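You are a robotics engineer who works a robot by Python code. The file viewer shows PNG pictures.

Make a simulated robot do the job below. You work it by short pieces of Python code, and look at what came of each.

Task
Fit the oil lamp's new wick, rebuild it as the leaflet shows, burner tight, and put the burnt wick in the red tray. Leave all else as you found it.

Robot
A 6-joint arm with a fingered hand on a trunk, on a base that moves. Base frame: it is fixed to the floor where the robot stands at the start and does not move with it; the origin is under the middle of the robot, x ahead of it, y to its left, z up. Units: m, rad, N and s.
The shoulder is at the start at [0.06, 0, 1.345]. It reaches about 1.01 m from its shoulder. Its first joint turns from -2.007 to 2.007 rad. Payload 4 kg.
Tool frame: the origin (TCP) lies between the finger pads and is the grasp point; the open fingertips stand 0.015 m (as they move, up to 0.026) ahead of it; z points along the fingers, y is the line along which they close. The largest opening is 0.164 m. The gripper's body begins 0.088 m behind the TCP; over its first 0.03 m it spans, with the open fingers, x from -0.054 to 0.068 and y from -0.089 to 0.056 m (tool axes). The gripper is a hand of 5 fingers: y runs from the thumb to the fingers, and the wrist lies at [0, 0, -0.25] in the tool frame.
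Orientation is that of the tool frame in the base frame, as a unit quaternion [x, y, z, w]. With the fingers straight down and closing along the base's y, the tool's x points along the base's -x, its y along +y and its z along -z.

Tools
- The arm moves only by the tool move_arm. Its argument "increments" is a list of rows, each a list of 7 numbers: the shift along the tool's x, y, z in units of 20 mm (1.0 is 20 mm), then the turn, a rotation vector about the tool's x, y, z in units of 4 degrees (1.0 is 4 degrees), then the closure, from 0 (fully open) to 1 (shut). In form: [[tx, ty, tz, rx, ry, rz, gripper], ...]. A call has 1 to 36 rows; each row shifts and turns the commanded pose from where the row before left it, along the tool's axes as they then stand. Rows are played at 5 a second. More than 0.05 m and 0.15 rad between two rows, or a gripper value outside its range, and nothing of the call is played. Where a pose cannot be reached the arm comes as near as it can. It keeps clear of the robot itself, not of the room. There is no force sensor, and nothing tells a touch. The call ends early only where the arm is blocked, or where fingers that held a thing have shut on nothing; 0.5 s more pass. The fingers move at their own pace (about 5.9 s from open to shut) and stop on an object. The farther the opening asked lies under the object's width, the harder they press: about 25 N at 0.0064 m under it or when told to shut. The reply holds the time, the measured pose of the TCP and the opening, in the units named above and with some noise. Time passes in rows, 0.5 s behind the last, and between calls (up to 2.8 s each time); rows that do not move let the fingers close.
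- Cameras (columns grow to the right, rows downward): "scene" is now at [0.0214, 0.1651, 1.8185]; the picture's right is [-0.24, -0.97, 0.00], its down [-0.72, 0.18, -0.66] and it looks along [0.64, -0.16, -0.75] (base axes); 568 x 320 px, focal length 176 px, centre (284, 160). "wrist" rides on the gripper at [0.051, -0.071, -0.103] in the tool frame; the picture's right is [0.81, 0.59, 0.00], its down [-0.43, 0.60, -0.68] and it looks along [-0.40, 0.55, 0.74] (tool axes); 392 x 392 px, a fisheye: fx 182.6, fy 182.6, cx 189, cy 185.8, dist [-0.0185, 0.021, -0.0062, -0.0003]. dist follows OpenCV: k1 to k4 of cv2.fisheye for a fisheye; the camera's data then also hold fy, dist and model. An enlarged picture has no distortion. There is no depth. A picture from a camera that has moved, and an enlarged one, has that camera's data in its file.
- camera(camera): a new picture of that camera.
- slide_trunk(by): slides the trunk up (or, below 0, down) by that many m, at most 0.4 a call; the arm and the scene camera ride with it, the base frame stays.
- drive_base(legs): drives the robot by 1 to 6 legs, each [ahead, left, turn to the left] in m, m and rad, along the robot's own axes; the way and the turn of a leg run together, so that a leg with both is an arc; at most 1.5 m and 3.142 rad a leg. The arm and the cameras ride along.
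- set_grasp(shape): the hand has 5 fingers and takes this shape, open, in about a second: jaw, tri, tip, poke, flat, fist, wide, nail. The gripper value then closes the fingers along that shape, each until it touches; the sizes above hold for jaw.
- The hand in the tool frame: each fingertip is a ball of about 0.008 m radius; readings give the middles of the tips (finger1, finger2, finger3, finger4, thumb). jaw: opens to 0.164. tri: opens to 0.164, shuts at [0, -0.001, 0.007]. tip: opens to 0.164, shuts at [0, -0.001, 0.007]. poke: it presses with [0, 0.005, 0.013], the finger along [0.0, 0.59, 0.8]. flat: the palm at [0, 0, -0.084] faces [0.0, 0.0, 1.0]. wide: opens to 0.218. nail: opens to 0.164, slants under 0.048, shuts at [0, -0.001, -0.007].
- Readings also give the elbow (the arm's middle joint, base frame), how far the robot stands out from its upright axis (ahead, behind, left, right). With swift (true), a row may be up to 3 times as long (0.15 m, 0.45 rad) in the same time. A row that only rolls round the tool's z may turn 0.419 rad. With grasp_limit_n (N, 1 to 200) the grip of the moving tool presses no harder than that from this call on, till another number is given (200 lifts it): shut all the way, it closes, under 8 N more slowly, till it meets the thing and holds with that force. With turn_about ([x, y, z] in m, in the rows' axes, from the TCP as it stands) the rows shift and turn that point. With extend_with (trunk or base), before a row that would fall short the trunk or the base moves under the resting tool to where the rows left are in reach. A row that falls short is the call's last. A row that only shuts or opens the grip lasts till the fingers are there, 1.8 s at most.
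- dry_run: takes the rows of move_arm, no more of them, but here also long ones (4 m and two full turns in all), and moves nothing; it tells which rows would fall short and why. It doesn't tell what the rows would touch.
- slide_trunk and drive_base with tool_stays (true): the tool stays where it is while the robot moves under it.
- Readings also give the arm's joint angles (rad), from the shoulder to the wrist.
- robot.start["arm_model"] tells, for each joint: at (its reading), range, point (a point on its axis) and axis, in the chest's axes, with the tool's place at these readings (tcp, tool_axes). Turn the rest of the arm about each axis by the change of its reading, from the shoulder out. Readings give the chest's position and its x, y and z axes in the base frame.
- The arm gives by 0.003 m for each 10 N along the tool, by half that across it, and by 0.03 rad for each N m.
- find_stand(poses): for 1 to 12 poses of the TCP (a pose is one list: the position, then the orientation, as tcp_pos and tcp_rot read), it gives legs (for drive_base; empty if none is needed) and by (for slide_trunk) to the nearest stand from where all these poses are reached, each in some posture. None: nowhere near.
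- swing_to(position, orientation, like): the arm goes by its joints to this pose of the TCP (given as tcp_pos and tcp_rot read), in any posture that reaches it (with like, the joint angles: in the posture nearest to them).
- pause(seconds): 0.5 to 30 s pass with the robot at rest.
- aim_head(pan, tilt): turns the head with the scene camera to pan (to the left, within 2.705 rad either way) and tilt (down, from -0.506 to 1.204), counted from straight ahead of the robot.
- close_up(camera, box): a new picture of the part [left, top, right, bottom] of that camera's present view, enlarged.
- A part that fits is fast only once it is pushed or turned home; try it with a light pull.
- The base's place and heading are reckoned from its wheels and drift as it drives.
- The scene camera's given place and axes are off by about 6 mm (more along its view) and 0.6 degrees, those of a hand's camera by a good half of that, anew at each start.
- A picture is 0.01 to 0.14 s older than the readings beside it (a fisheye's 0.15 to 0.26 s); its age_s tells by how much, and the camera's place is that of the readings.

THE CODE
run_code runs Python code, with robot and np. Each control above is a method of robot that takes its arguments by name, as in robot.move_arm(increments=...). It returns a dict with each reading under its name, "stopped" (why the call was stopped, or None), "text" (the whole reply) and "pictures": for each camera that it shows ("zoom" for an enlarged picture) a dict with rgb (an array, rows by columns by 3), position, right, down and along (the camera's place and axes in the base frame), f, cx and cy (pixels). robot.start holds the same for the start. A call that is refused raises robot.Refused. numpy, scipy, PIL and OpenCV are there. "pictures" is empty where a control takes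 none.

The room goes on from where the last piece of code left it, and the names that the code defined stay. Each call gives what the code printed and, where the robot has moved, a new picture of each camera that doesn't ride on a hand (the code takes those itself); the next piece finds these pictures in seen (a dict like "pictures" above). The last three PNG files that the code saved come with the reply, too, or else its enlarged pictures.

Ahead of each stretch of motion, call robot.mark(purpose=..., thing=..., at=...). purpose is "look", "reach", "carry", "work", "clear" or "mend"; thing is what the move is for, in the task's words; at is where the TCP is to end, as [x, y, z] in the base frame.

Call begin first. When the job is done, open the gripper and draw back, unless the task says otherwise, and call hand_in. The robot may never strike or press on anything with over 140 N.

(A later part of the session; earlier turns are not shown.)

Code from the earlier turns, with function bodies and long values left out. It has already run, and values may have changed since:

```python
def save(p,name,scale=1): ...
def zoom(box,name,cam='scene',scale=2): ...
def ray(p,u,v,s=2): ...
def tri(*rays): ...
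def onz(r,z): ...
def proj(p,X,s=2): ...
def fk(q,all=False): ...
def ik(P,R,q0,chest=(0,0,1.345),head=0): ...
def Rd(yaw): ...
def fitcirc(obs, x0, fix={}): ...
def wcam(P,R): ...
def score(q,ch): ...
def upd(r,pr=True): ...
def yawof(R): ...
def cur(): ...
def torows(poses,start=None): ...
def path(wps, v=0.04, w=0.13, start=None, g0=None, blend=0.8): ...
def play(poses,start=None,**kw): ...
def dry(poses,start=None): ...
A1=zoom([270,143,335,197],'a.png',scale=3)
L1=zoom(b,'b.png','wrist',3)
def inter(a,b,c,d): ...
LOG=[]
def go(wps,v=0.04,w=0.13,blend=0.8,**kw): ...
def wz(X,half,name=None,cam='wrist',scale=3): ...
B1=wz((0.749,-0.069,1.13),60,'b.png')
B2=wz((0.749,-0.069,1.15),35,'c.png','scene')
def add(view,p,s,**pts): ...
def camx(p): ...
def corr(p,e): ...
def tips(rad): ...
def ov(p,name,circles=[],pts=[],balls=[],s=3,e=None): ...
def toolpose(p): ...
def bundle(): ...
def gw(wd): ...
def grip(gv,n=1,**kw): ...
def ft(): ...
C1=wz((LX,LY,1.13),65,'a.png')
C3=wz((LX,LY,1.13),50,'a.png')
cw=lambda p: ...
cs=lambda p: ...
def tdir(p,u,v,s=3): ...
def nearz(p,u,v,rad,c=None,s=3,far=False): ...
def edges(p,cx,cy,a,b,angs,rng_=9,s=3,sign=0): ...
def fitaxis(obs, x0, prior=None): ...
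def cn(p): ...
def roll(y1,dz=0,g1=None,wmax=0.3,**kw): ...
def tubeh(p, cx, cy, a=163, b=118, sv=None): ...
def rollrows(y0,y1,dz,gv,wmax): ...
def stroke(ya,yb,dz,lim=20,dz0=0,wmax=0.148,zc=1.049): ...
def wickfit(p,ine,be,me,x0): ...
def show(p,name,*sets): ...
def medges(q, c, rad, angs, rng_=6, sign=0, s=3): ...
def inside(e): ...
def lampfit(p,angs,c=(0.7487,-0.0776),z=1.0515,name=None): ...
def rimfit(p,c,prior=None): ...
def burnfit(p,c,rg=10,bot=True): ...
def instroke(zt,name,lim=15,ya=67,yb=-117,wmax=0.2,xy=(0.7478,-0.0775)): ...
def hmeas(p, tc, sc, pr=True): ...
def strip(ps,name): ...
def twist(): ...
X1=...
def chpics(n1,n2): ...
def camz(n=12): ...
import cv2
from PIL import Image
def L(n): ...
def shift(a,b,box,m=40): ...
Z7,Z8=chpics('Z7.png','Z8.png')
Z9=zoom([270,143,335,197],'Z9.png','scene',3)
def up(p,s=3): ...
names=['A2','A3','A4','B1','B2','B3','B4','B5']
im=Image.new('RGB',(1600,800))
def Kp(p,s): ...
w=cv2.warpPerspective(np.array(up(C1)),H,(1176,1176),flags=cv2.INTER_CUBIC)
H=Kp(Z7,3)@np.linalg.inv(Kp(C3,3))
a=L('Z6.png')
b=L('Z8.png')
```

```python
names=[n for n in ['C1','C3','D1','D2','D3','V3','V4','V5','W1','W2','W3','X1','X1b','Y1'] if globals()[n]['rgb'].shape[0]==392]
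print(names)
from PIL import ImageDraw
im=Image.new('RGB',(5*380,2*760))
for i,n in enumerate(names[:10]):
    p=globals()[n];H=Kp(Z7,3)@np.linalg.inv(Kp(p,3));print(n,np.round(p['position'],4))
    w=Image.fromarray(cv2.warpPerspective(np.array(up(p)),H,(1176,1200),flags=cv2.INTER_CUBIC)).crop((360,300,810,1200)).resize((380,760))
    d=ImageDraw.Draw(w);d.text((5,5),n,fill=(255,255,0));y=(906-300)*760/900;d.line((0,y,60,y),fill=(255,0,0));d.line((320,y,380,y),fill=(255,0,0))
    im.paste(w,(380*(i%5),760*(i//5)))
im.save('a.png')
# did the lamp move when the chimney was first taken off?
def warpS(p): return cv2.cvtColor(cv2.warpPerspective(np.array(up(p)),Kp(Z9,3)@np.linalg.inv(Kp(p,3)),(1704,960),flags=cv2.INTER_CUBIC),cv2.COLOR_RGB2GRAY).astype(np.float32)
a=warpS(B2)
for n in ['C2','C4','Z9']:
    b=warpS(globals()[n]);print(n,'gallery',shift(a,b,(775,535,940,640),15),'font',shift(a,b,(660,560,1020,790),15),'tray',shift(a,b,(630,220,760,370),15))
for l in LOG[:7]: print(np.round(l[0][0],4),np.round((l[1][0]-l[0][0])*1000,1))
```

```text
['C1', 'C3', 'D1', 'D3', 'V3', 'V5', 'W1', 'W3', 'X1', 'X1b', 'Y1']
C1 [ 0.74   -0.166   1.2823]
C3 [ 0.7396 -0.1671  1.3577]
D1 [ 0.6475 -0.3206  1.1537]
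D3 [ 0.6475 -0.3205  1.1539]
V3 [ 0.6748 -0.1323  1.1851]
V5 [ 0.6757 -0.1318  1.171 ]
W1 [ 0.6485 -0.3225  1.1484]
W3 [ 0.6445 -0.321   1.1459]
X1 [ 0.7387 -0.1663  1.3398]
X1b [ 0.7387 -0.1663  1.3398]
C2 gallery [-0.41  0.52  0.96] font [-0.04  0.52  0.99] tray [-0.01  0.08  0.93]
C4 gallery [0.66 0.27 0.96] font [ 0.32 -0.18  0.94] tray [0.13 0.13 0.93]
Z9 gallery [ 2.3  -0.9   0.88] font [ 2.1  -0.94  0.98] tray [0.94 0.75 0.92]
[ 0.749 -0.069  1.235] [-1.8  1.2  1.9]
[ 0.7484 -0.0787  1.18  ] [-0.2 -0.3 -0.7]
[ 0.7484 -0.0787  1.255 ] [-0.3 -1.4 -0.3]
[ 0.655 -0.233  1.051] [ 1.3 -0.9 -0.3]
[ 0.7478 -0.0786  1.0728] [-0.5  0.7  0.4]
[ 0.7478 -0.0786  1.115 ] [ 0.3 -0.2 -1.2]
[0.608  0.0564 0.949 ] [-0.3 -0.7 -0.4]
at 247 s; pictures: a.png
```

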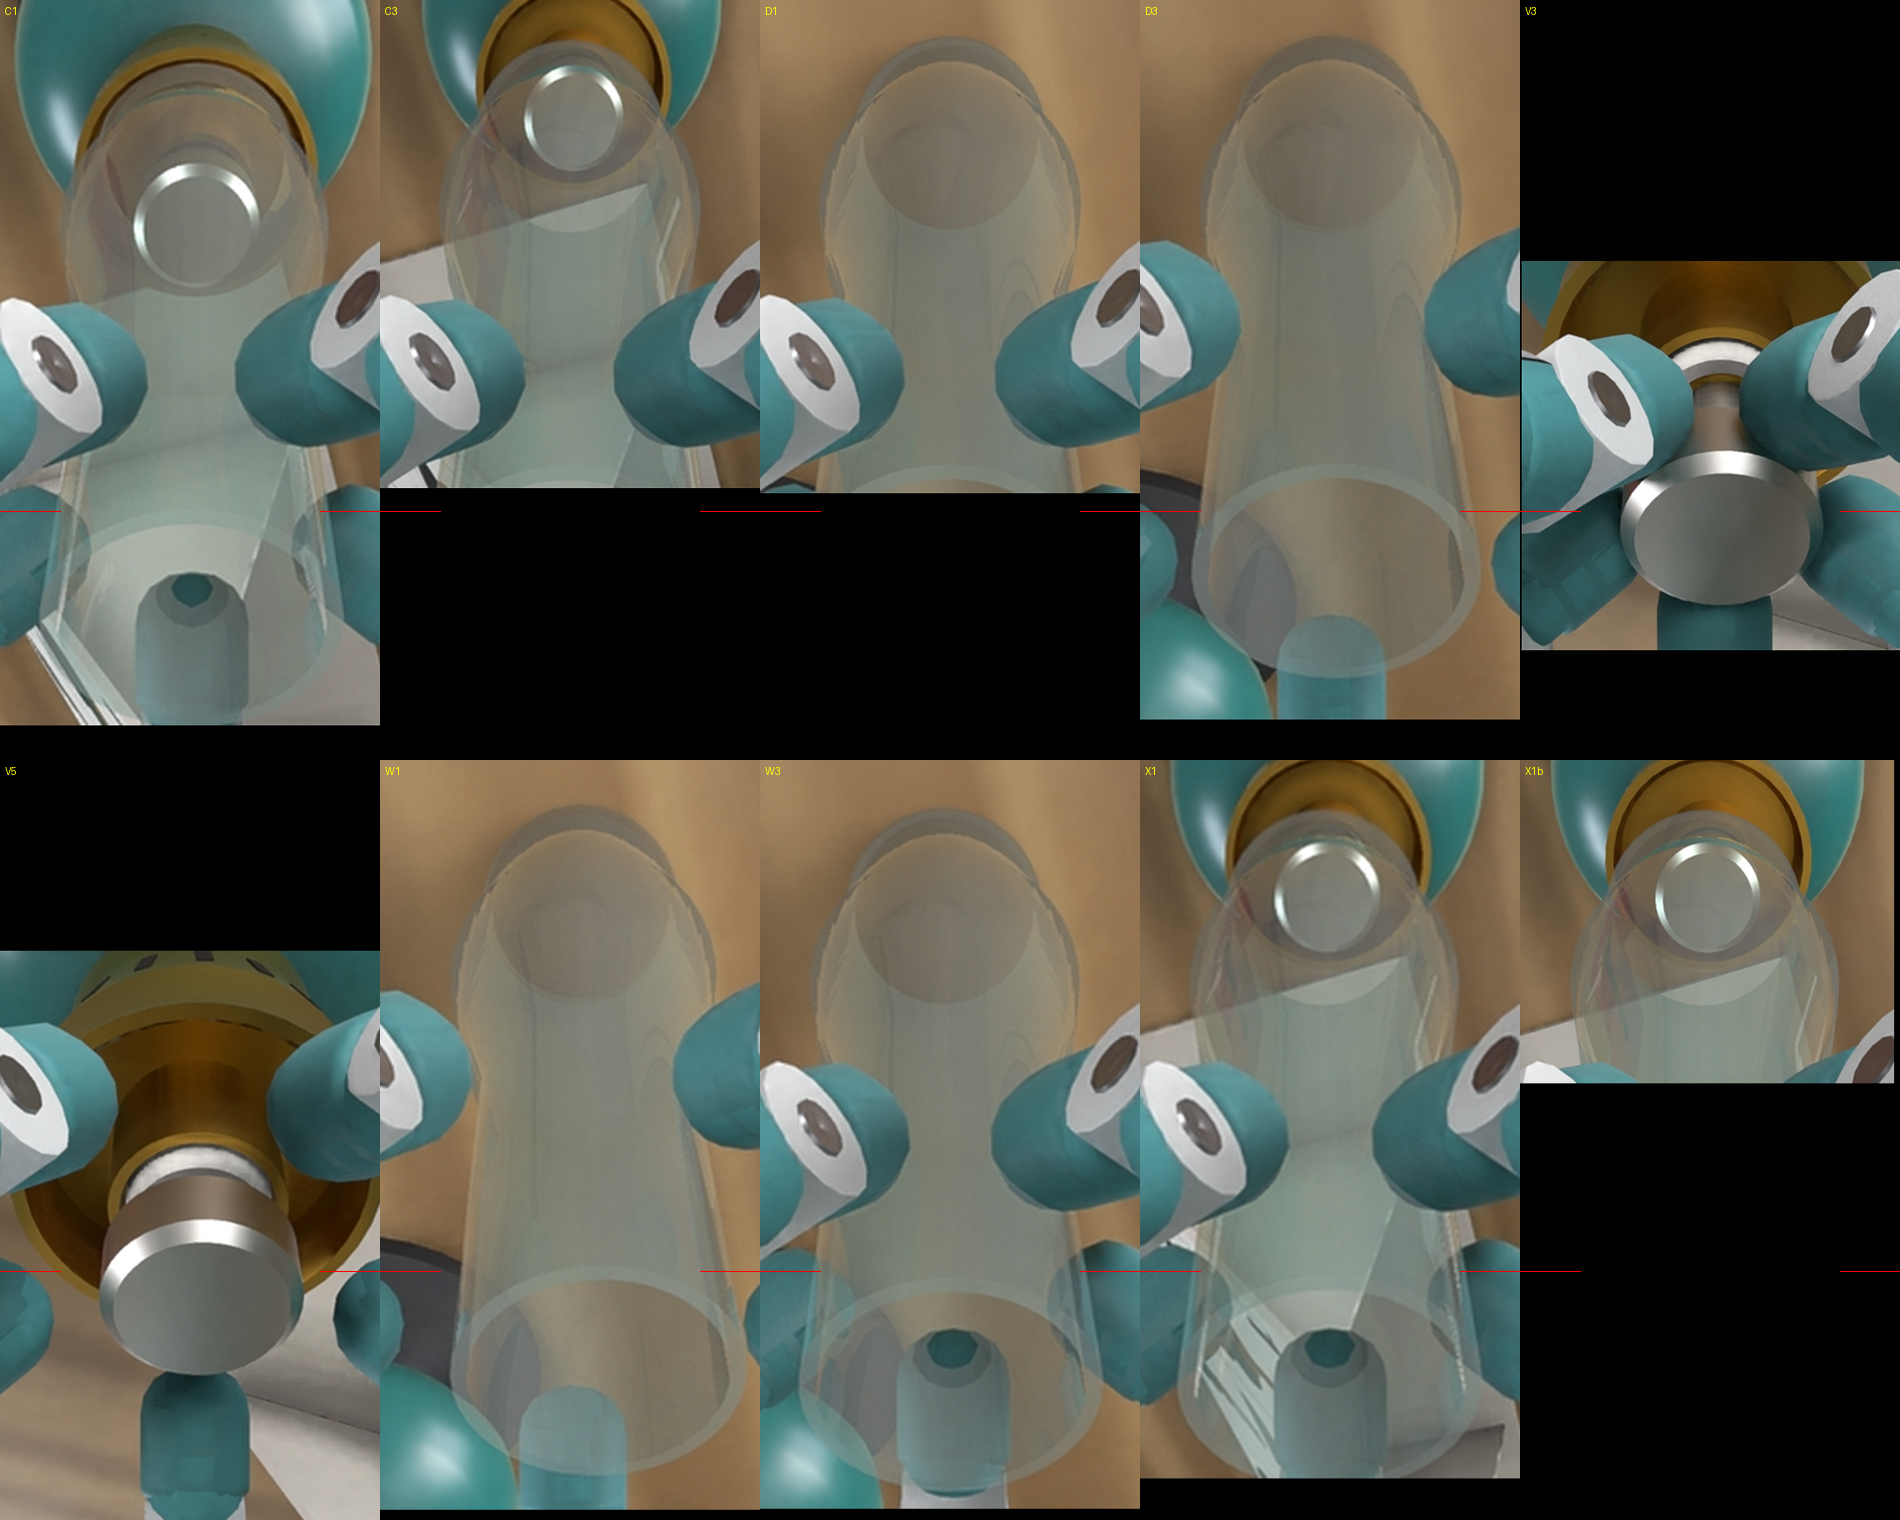

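```python
ims=[]
for n in ['B1','C1','Z3','Z5','Z7']:
    p=globals()[n];q=cw(p)
    # rectify to the plane of the gallery's top, seen along the camera's right axis
    rt=np.array(q['right']);rt[2]=0;rt/=np.linalg.norm(rt);dn=np.cross([0,0,-1],rt)
    c=np.array([0.7482,-0.0783,1.042]);S=12000
    uu,vv=np.meshgrid((np.arange(900)-450)/S,(np.arange(330)-410)/S)
    X=c+uu[...,None]*rt+vv[...,None]*dn
    m=proj(q,X.reshape(-1,3),1).reshape(330,900,2).astype(np.float32)
    w=cv2.remap(p['rgb'].astype(np.uint8),m[...,0],m[...,1],cv2.INTER_CUBIC)
    w=np.clip(w.astype(float)*1.5,0,255).astype(np.uint8);cv2.putText(w,n,(10,30),0,1,(255,255,0),2);ims.append(w)
Image.fromarray(np.vstack(ims)).save('a.png')
```

```text
at 247 s; pictures: a.png
```

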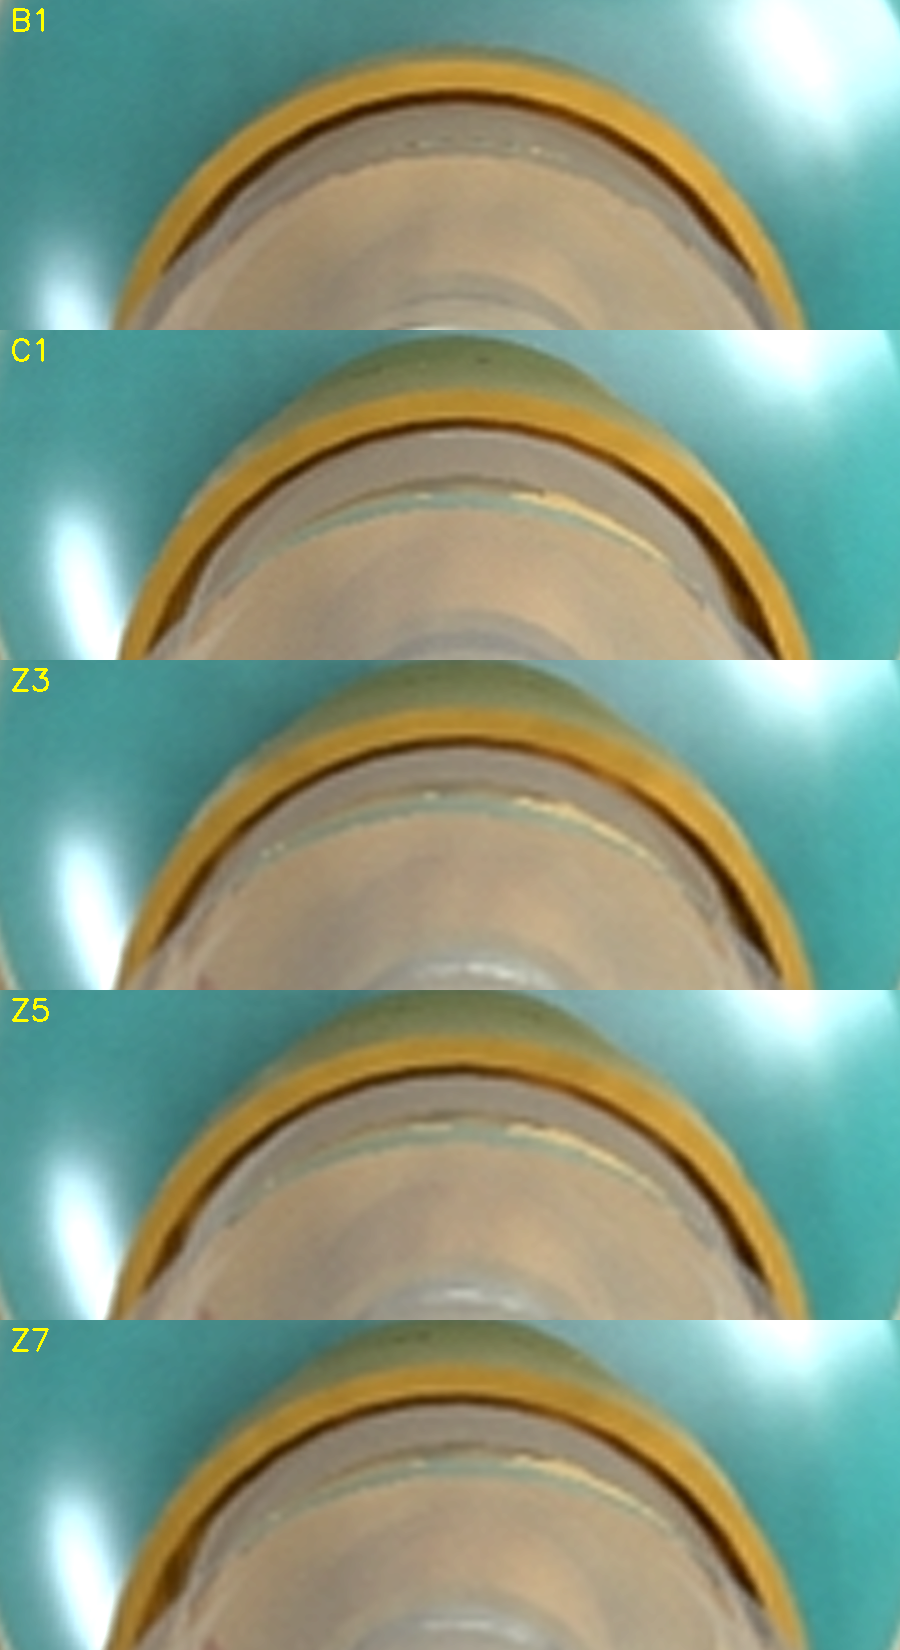

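```python
robot.mark(purpose='work',thing='chimney',at=[0.7474,-0.078,1.1822])
grip(1.0,grasp_limit_n=15)
Za,Zb=chpics('Za.png','Zb.png')
r=go([(np.array([0.7474,-0.078,1.1822]),None,None,0.002)],blend=0.5);ft()
Zc,Zd=chpics('Zc.png','Zd.png')
a=L('Z7.png')
for n in ('Za.png','Zc.png'):
    b=L(n);print(n,'spreader',shift(a,b,(495,470,660,630)),'gallery',shift(a,b,(480,330,680,400)),'foot',shift(a,b,(470,60,690,170)),'tray',shift(a,b,(100,120,220,280)))
a=L('Z6.png')
for n in ('Zb.png','Zd.png'):
    b=L(n);print(n,'f4',shift(a,b,(705,30,790,95)),'thumb',shift(a,b,(1020,65,1105,135)),'mid',shift(a,b,(850,80,945,190)),'gallery',shift(a,b,(740,500,950,620)),'foot',shift(a,b,(580,780,1030,940)))
```

```text
t 248.7 stopped None tcp [0.7486, -0.0792, 1.1781] w 0.0318 q [0.18, 0.504, 0.0, 1.693, -0.007, 0.946, -2.272]
 z [-0.004 -0.007 -1.   ] yaw 30.1
 tips r [23.8 24.3 23.3 23.5 22.9] z [6.5 5.1 5.1 7.  5.9] centre tool mm [ 0.4  0.4 23.6] base [-0.5  0.2  0. ]
t 249.6 stopped None tcp [0.7481, -0.0784, 1.1806] w 0.0317 q [0.178, 0.503, 0.0, 1.688, -0.009, 0.953, -2.271]
 z [-0.006 -0.008 -1.   ] yaw 30.1
 err mm [ 0.7 -0.4 -1.6] deg [-0.05  0.04  0.13]
 tips r [22.9 24.3 23.3 23.5 22.9] z [7.  5.1 5.1 7.  5.9] centre tool mm [-0.   0.5 23.4] base [-0.3  0.5 -0. ]
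Za.png spreader [-0.42  1.25  0.99] gallery [-0.68  0.73  0.97] foot [-0.54  0.23  1.  ] tray [-1.21  0.49  0.99]
Zc.png spreader [ 5.   -5.34  0.99] gallery [ 4.33 -4.6   0.96] foot [ 3.24 -2.72  0.99] tray [ 3.6  -2.52  0.99]
Zb.png f4 [-4.28  3.13  0.98] thumb [-3.14  1.47  0.99] mid [-4.55  3.84  0.95] gallery [-0.02 -0.02  1.  ] foot [-0.01 -0.    1.  ]
Zd.png f4 [-6.95 -6.78  0.98] thumb [-5.45 -8.37  0.98] mid [-7.01 -6.26  0.94] gallery [-0.1  -0.02  1.  ] foot [-0.07 -0.02  1.  ]
at 250 s; pictures: scene, Zb.png, Zc.png, Zd.png
```

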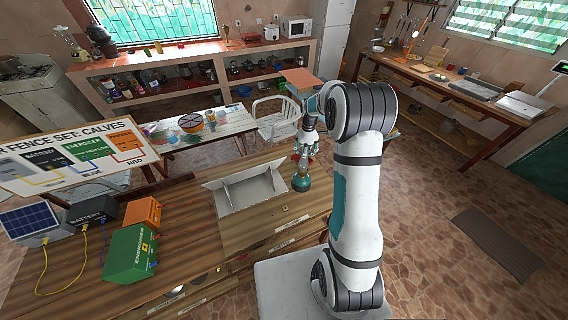

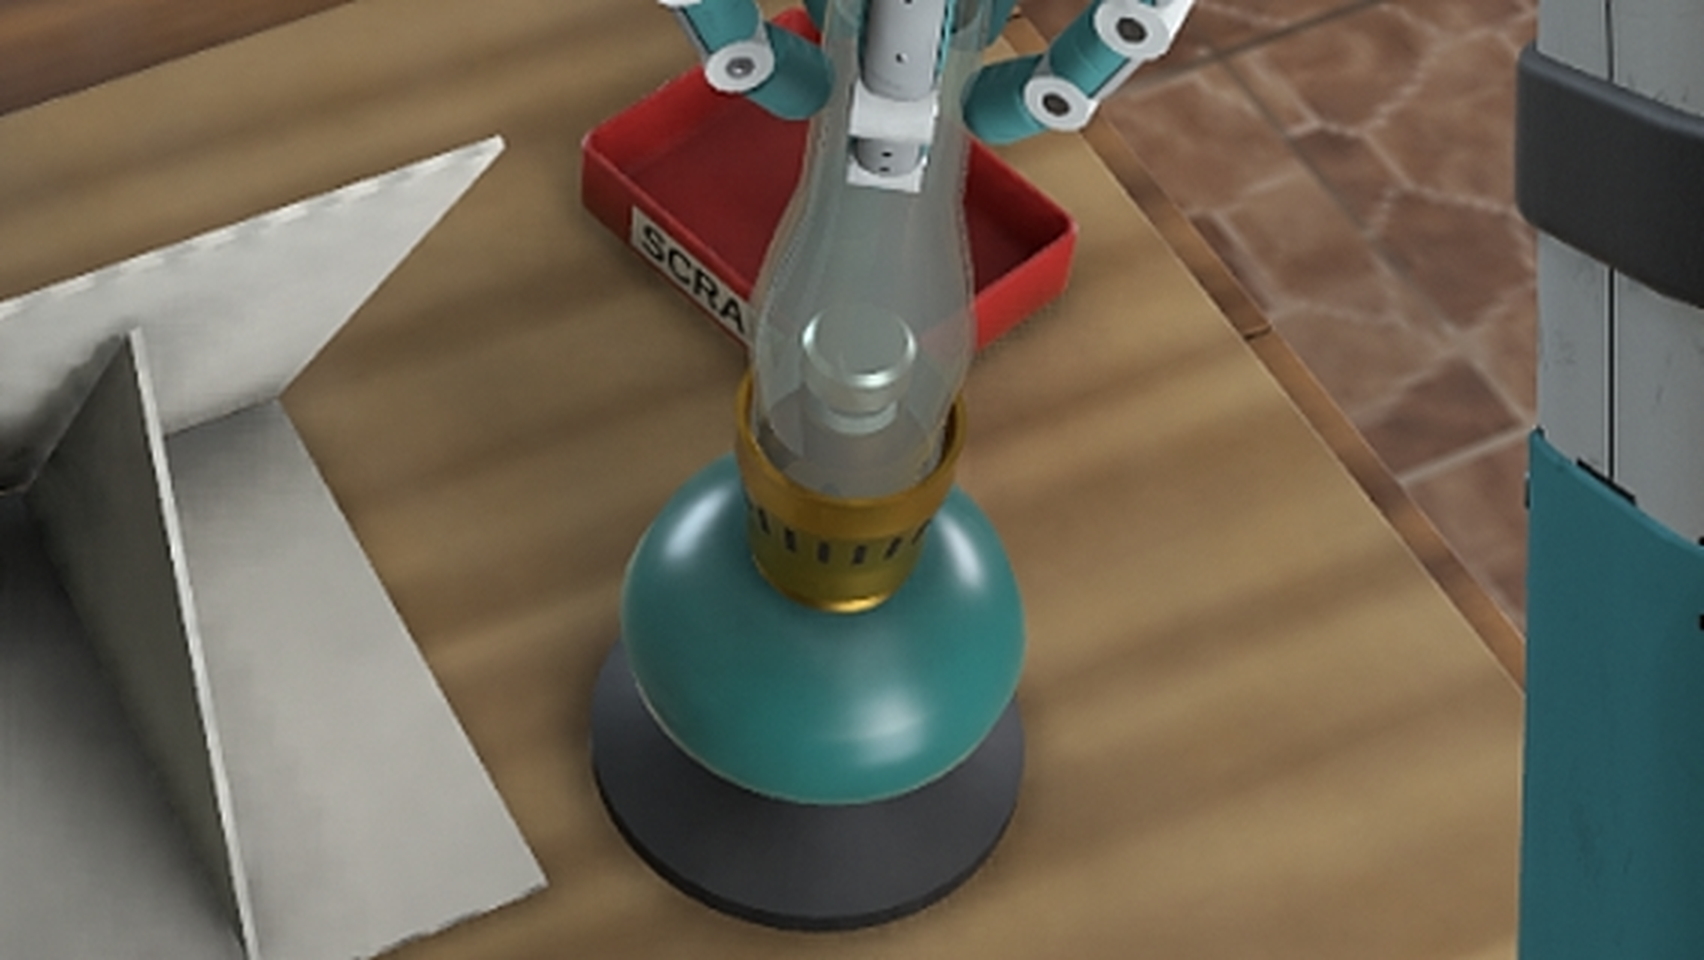

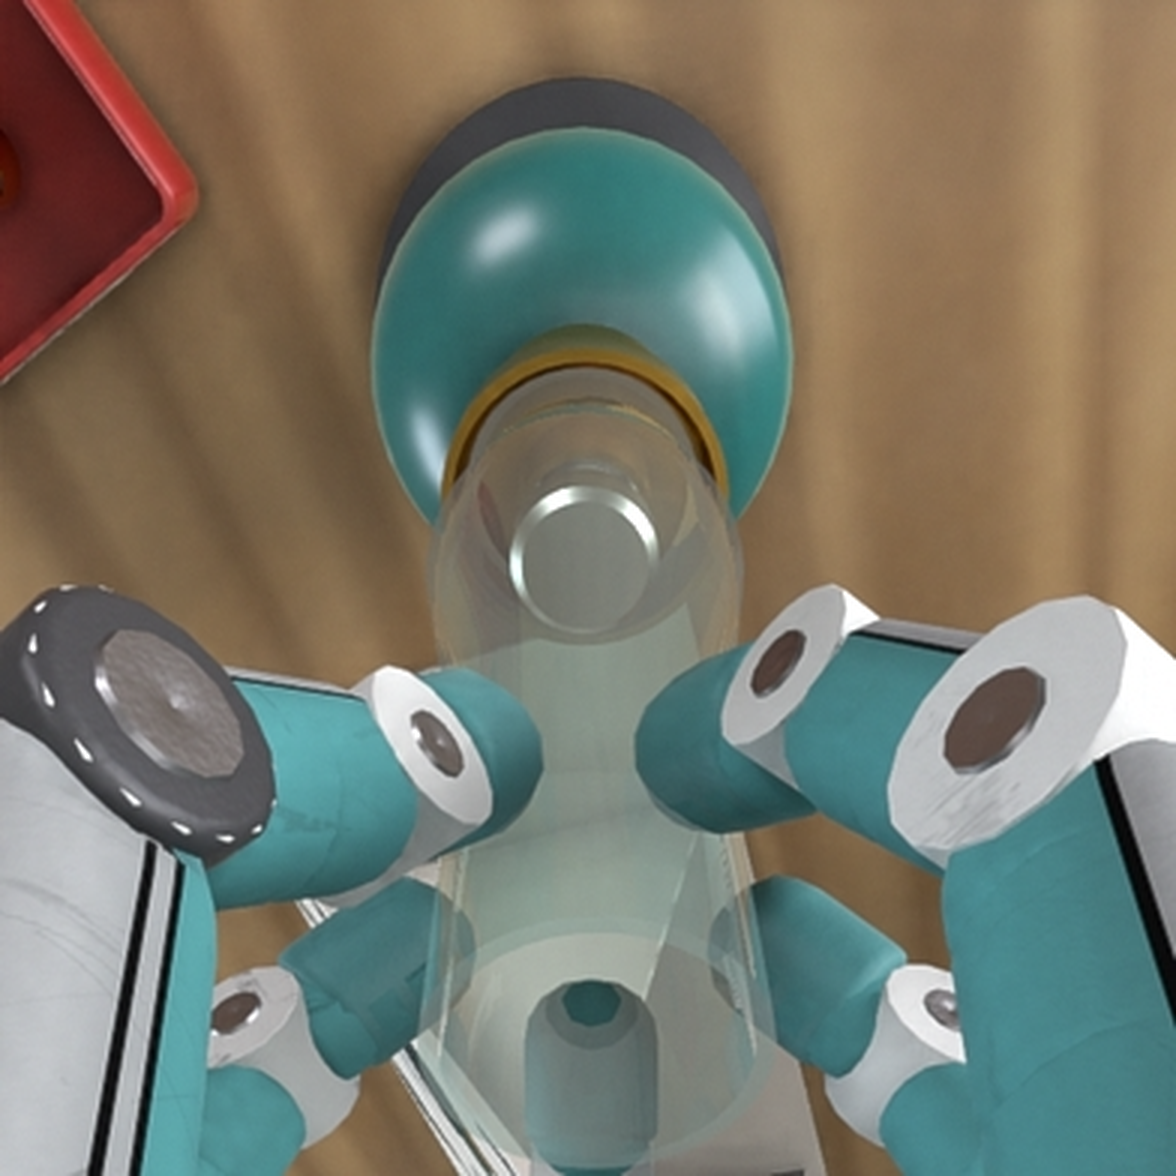

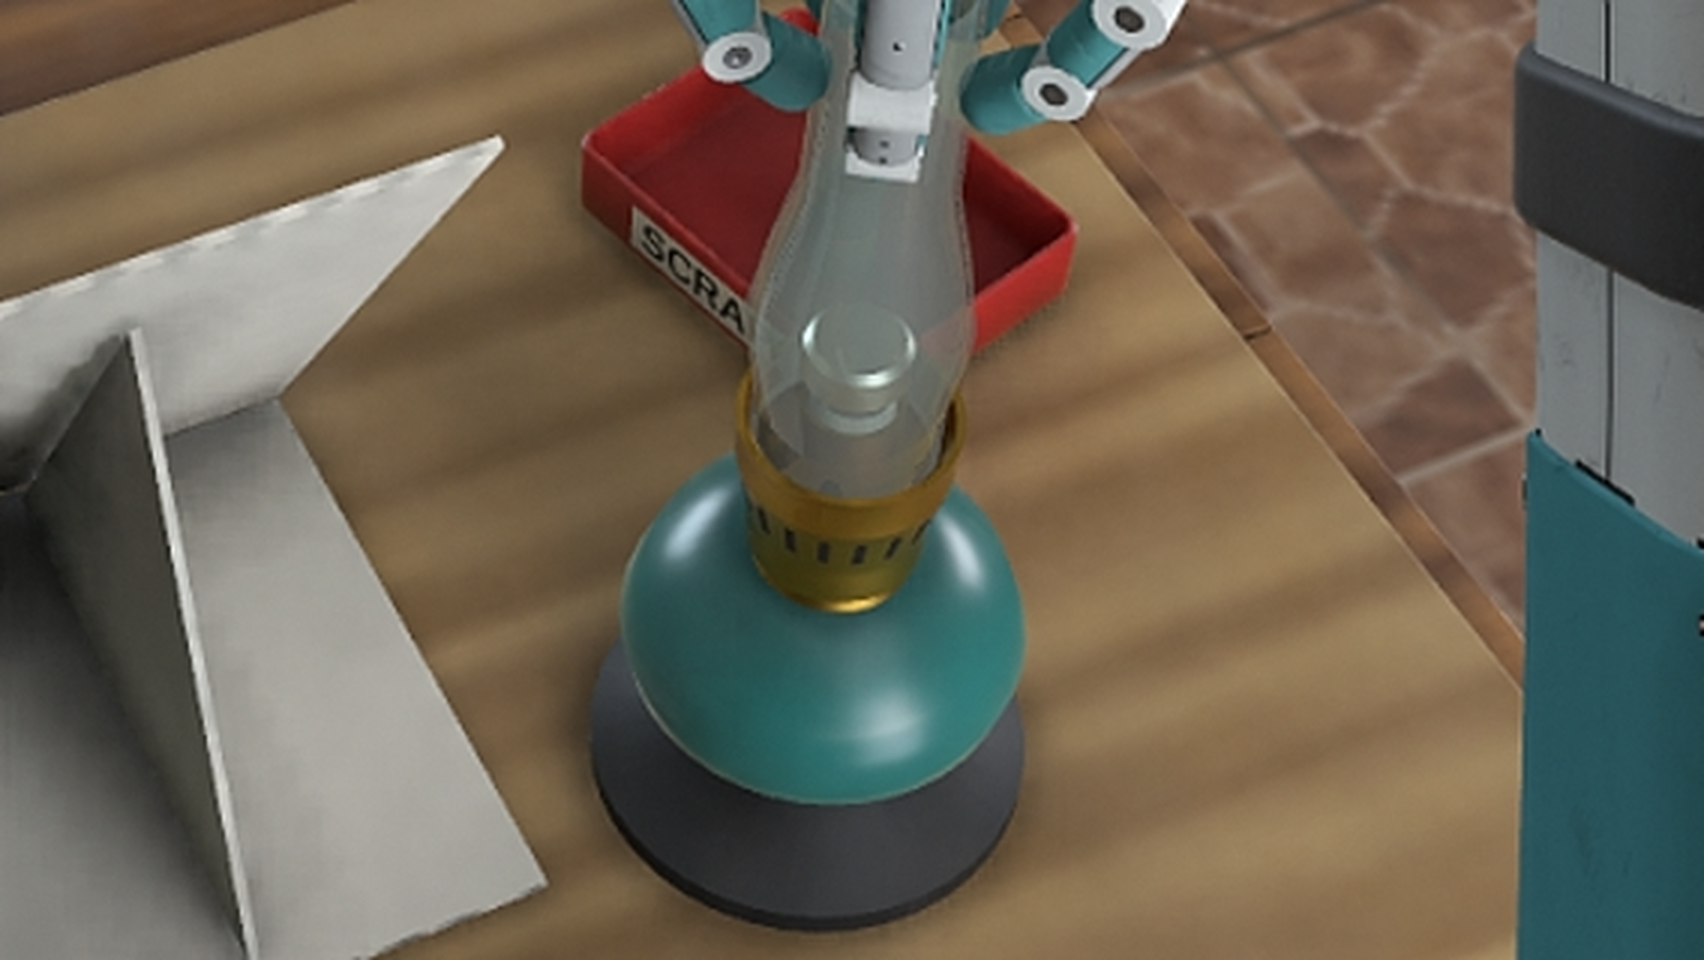

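```python
def sheet(names,fn,W=480,cols=4):
    rows=(len(names)+cols-1)//cols;im=Image.new('RGB',(cols*W,rows*W))
    for i,n in enumerate(names):
        p=globals()[n];t=Image.fromarray(p['rgb'].astype(np.uint8));s=W/t.width;t=t.resize((W,int(t.height*s)),Image.LANCZOS)
        ImageDraw.Draw(t).text((5,5),n+' '+str(np.round(p['position'],4)),fill=(255,255,0));im.paste(t,(W*(i%cols),W*(i//cols)))
    im.save(fn)
wr=lambda L_:[n for n in L_ if globals()[n]['rgb'].shape[0]==392]
sheet(wr(['E1','E2','E3','E4','E5','F1','V1','V2','V3','V4','V5']),'a.png')
sheet(wr(['J1','J2','J3','K1','K2','K3','K4','K5','M1','O1','O2','O3','O4','O5','O6','O7','O8']),'b.png')
save(L1,'c.png',3)
```

```text
at 250 s; pictures: a.png, b.png, c.png
```

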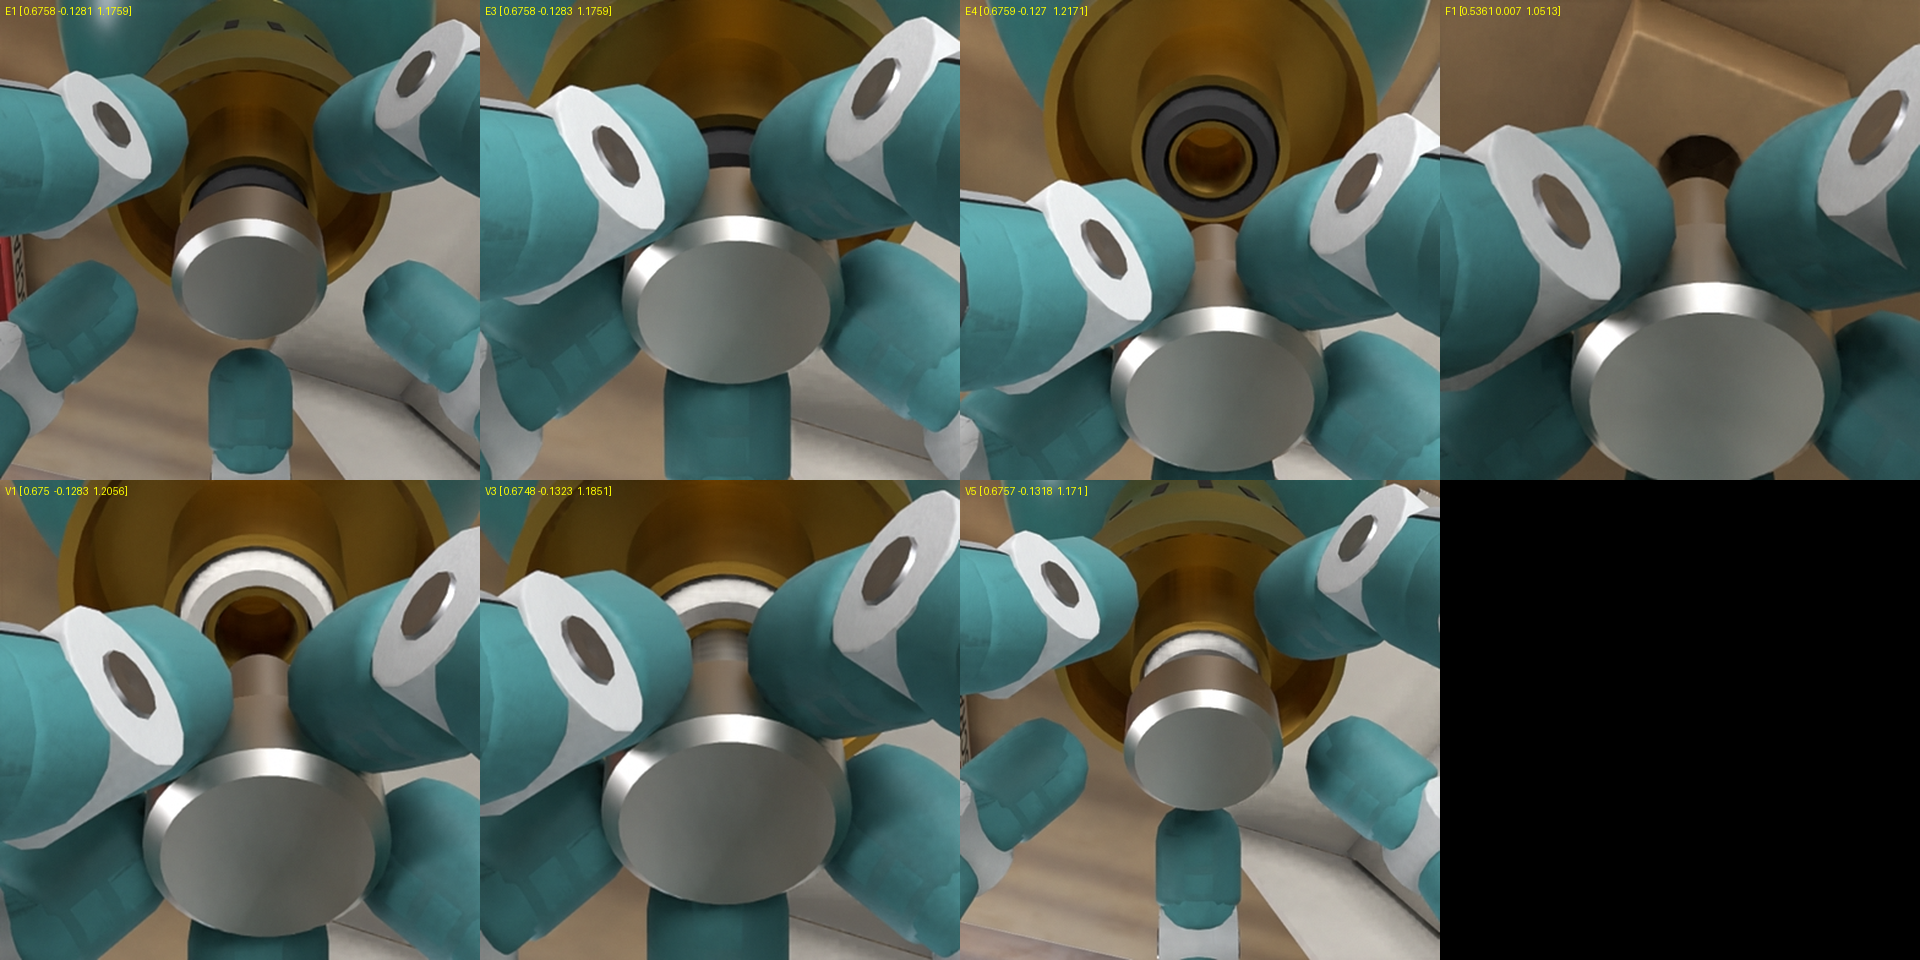

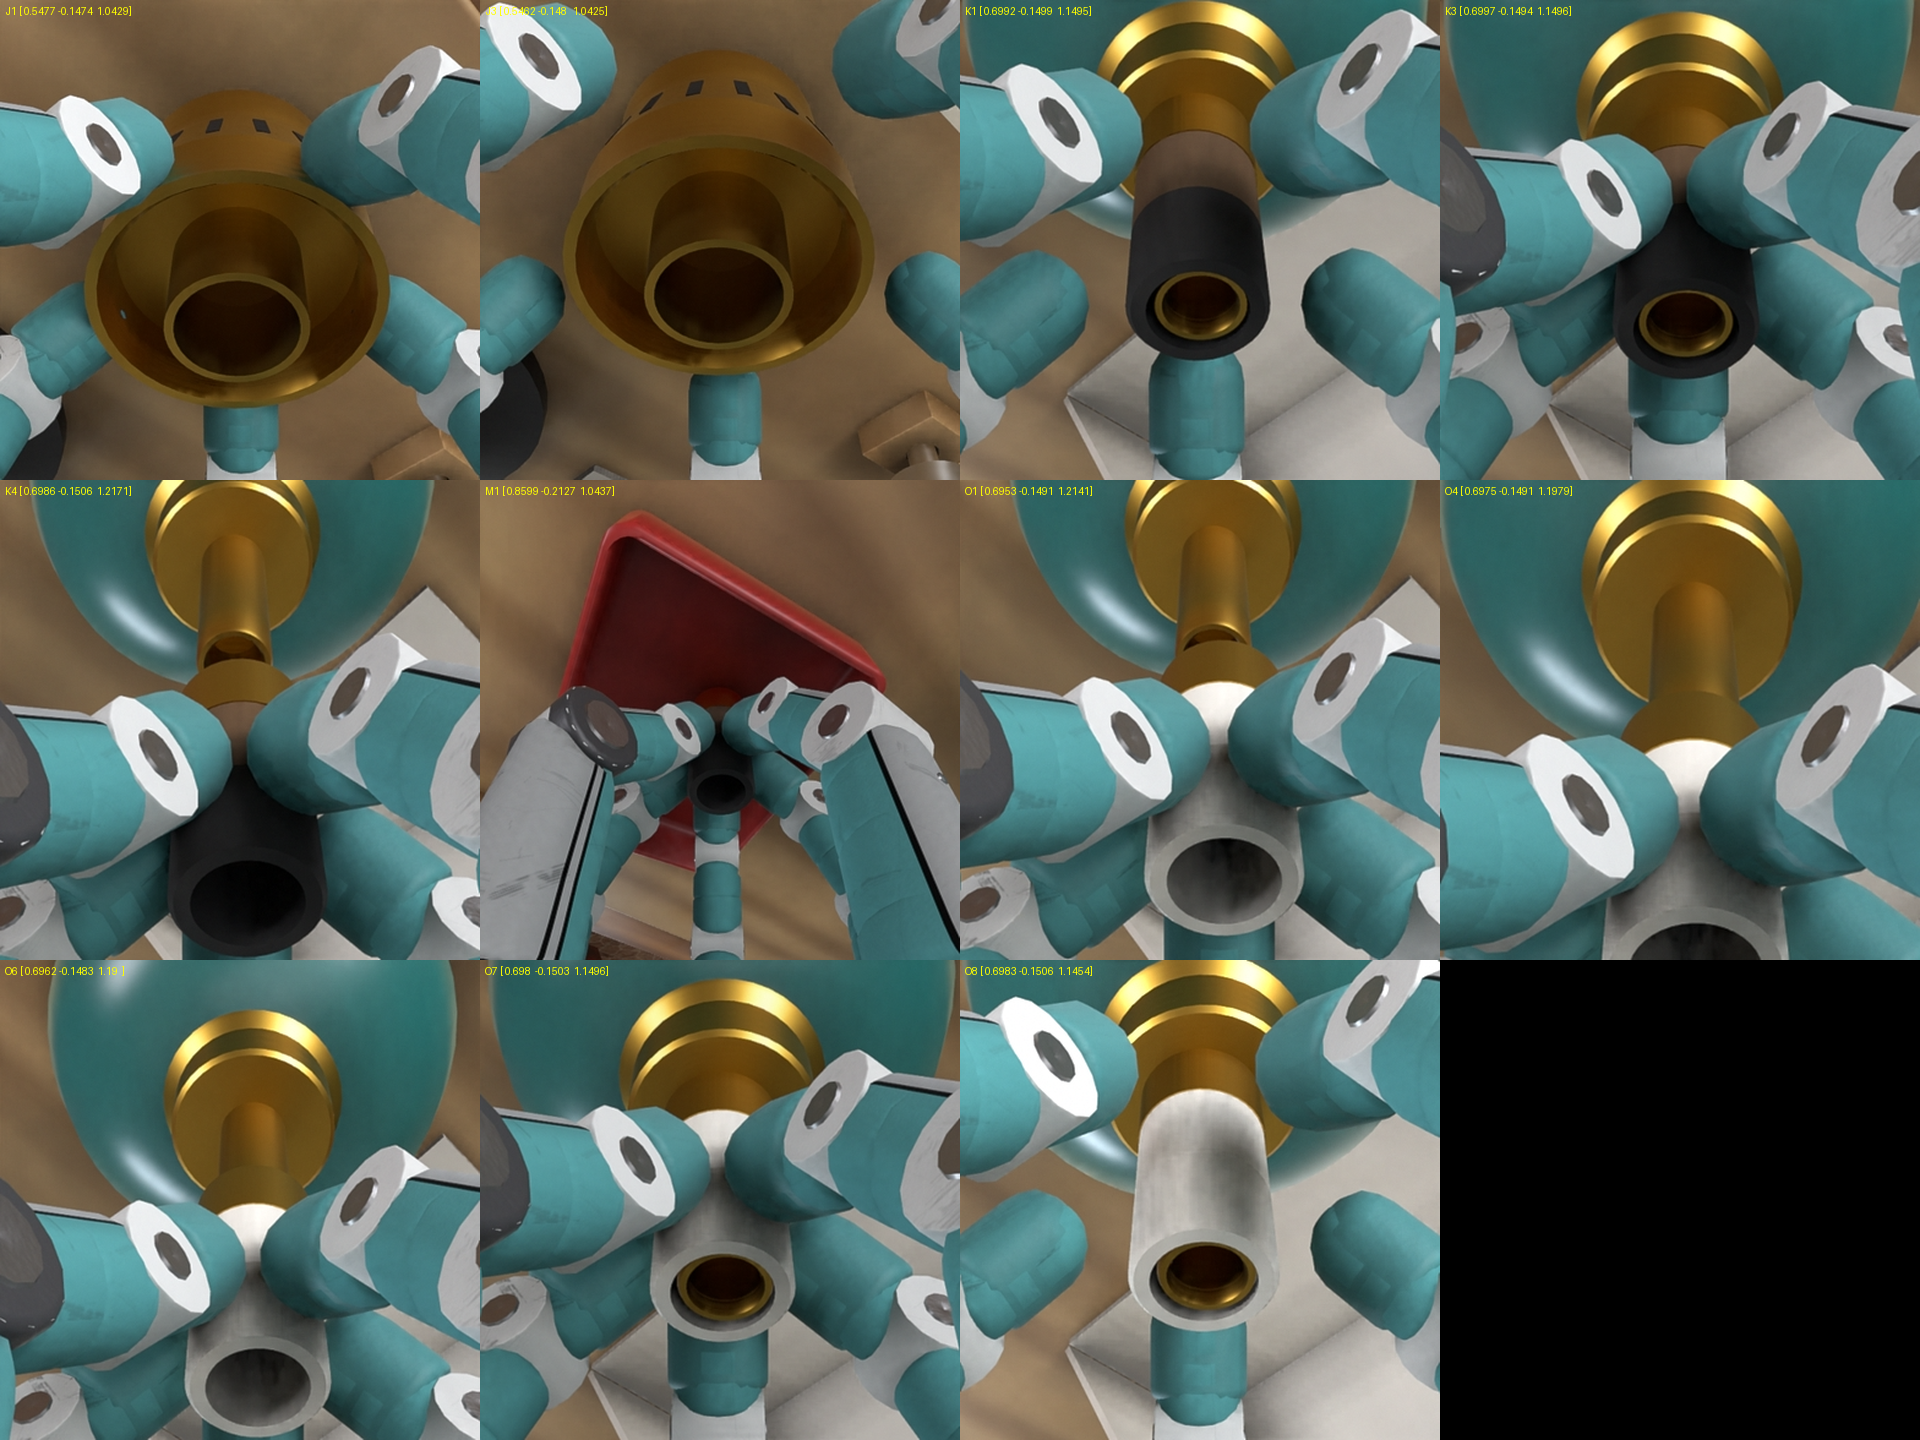

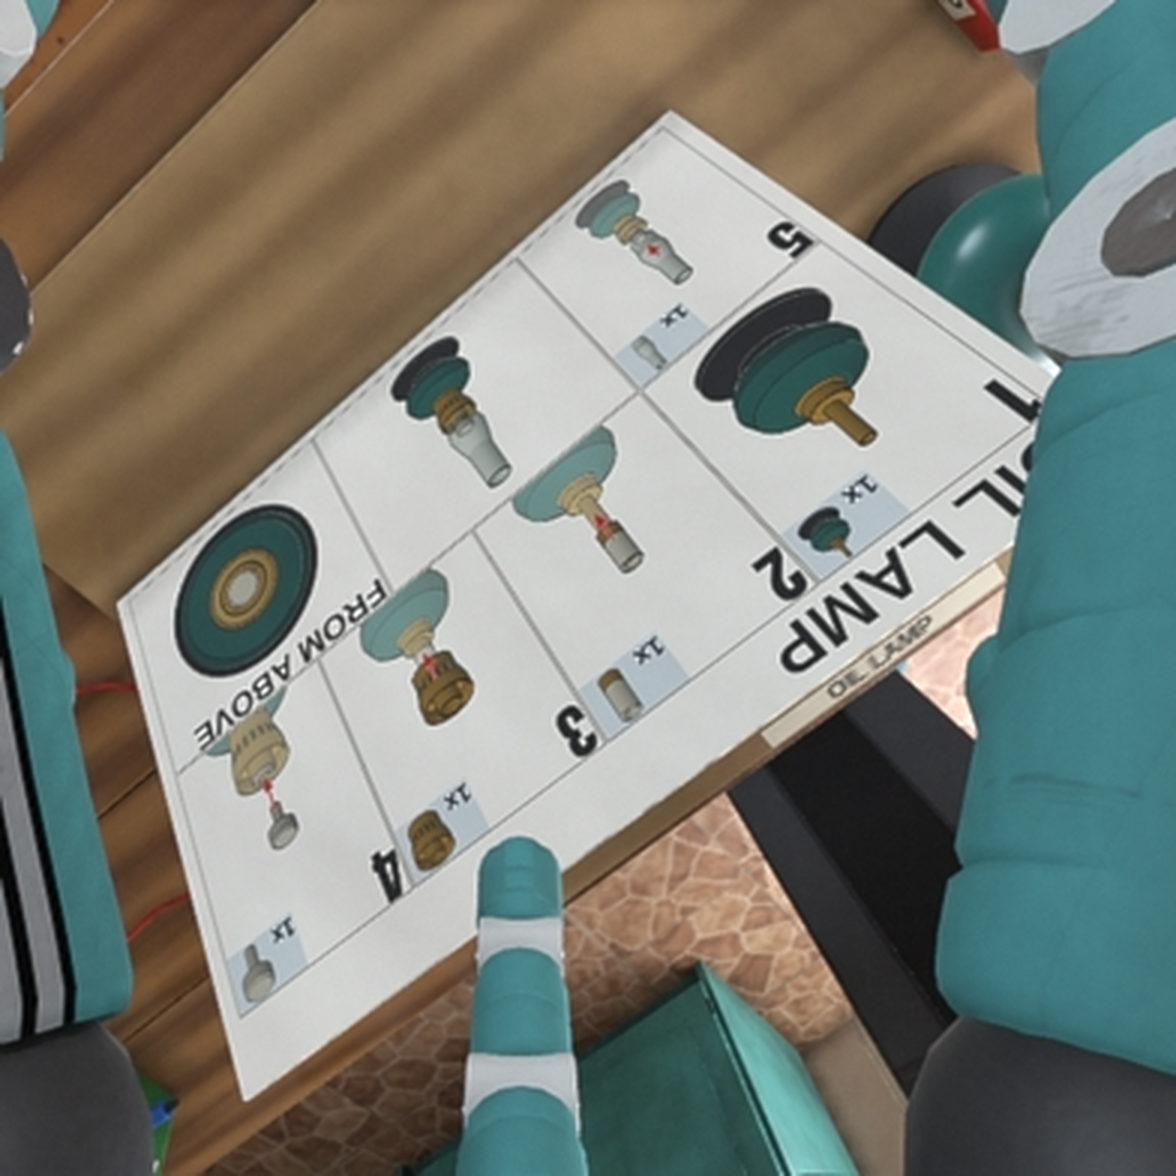

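```python
robot.mark(purpose='work',thing='chimney',at=[0.7474,-0.078,1.201])
r=go([(np.array([0.7474,-0.078,1.201]),None,None,0.008)],blend=0.6);ft()
Ze,Zf=chpics('Ze.png','Zf.png')
# foot of the glass in the hand: now against the first, good entry (X1)
ims=[]
for p in (X1,Ze):
    H=Kp(Z7,9)@np.linalg.inv(Kp(p,3));H=np.array([[1,0,-1200],[0,1,-960],[0,0,1]])@H
    ims.append(np.clip(cv2.warpPerspective(np.array(up(p)),H,(1100,700),flags=cv2.INTER_CUBIC)*1.4,0,255).astype(np.uint8))
Image.fromarray(np.vstack(ims)).save('a.png')
```

```text
t 250.9 stopped None tcp [0.7477, -0.0807, 1.1998] w 0.0317 q [0.18, 0.476, 0.0, 1.676, -0.007, 0.993, -2.274]
 z [-0.004 -0.007 -1.   ] yaw 30.1
 err mm [ 0.3 -2.7 -1.2] deg [-0.02 -0.07  0.13]
 tips r [23.7 24.3 23.3 23.5 22.9] z [7.2 5.1 5.1 7.  5.9] centre tool mm [ 0.3  0.4 23.6] base [-0.5  0.2  0. ]
at 251 s; pictures: scene, Ze.png, Zf.png, a.png
```

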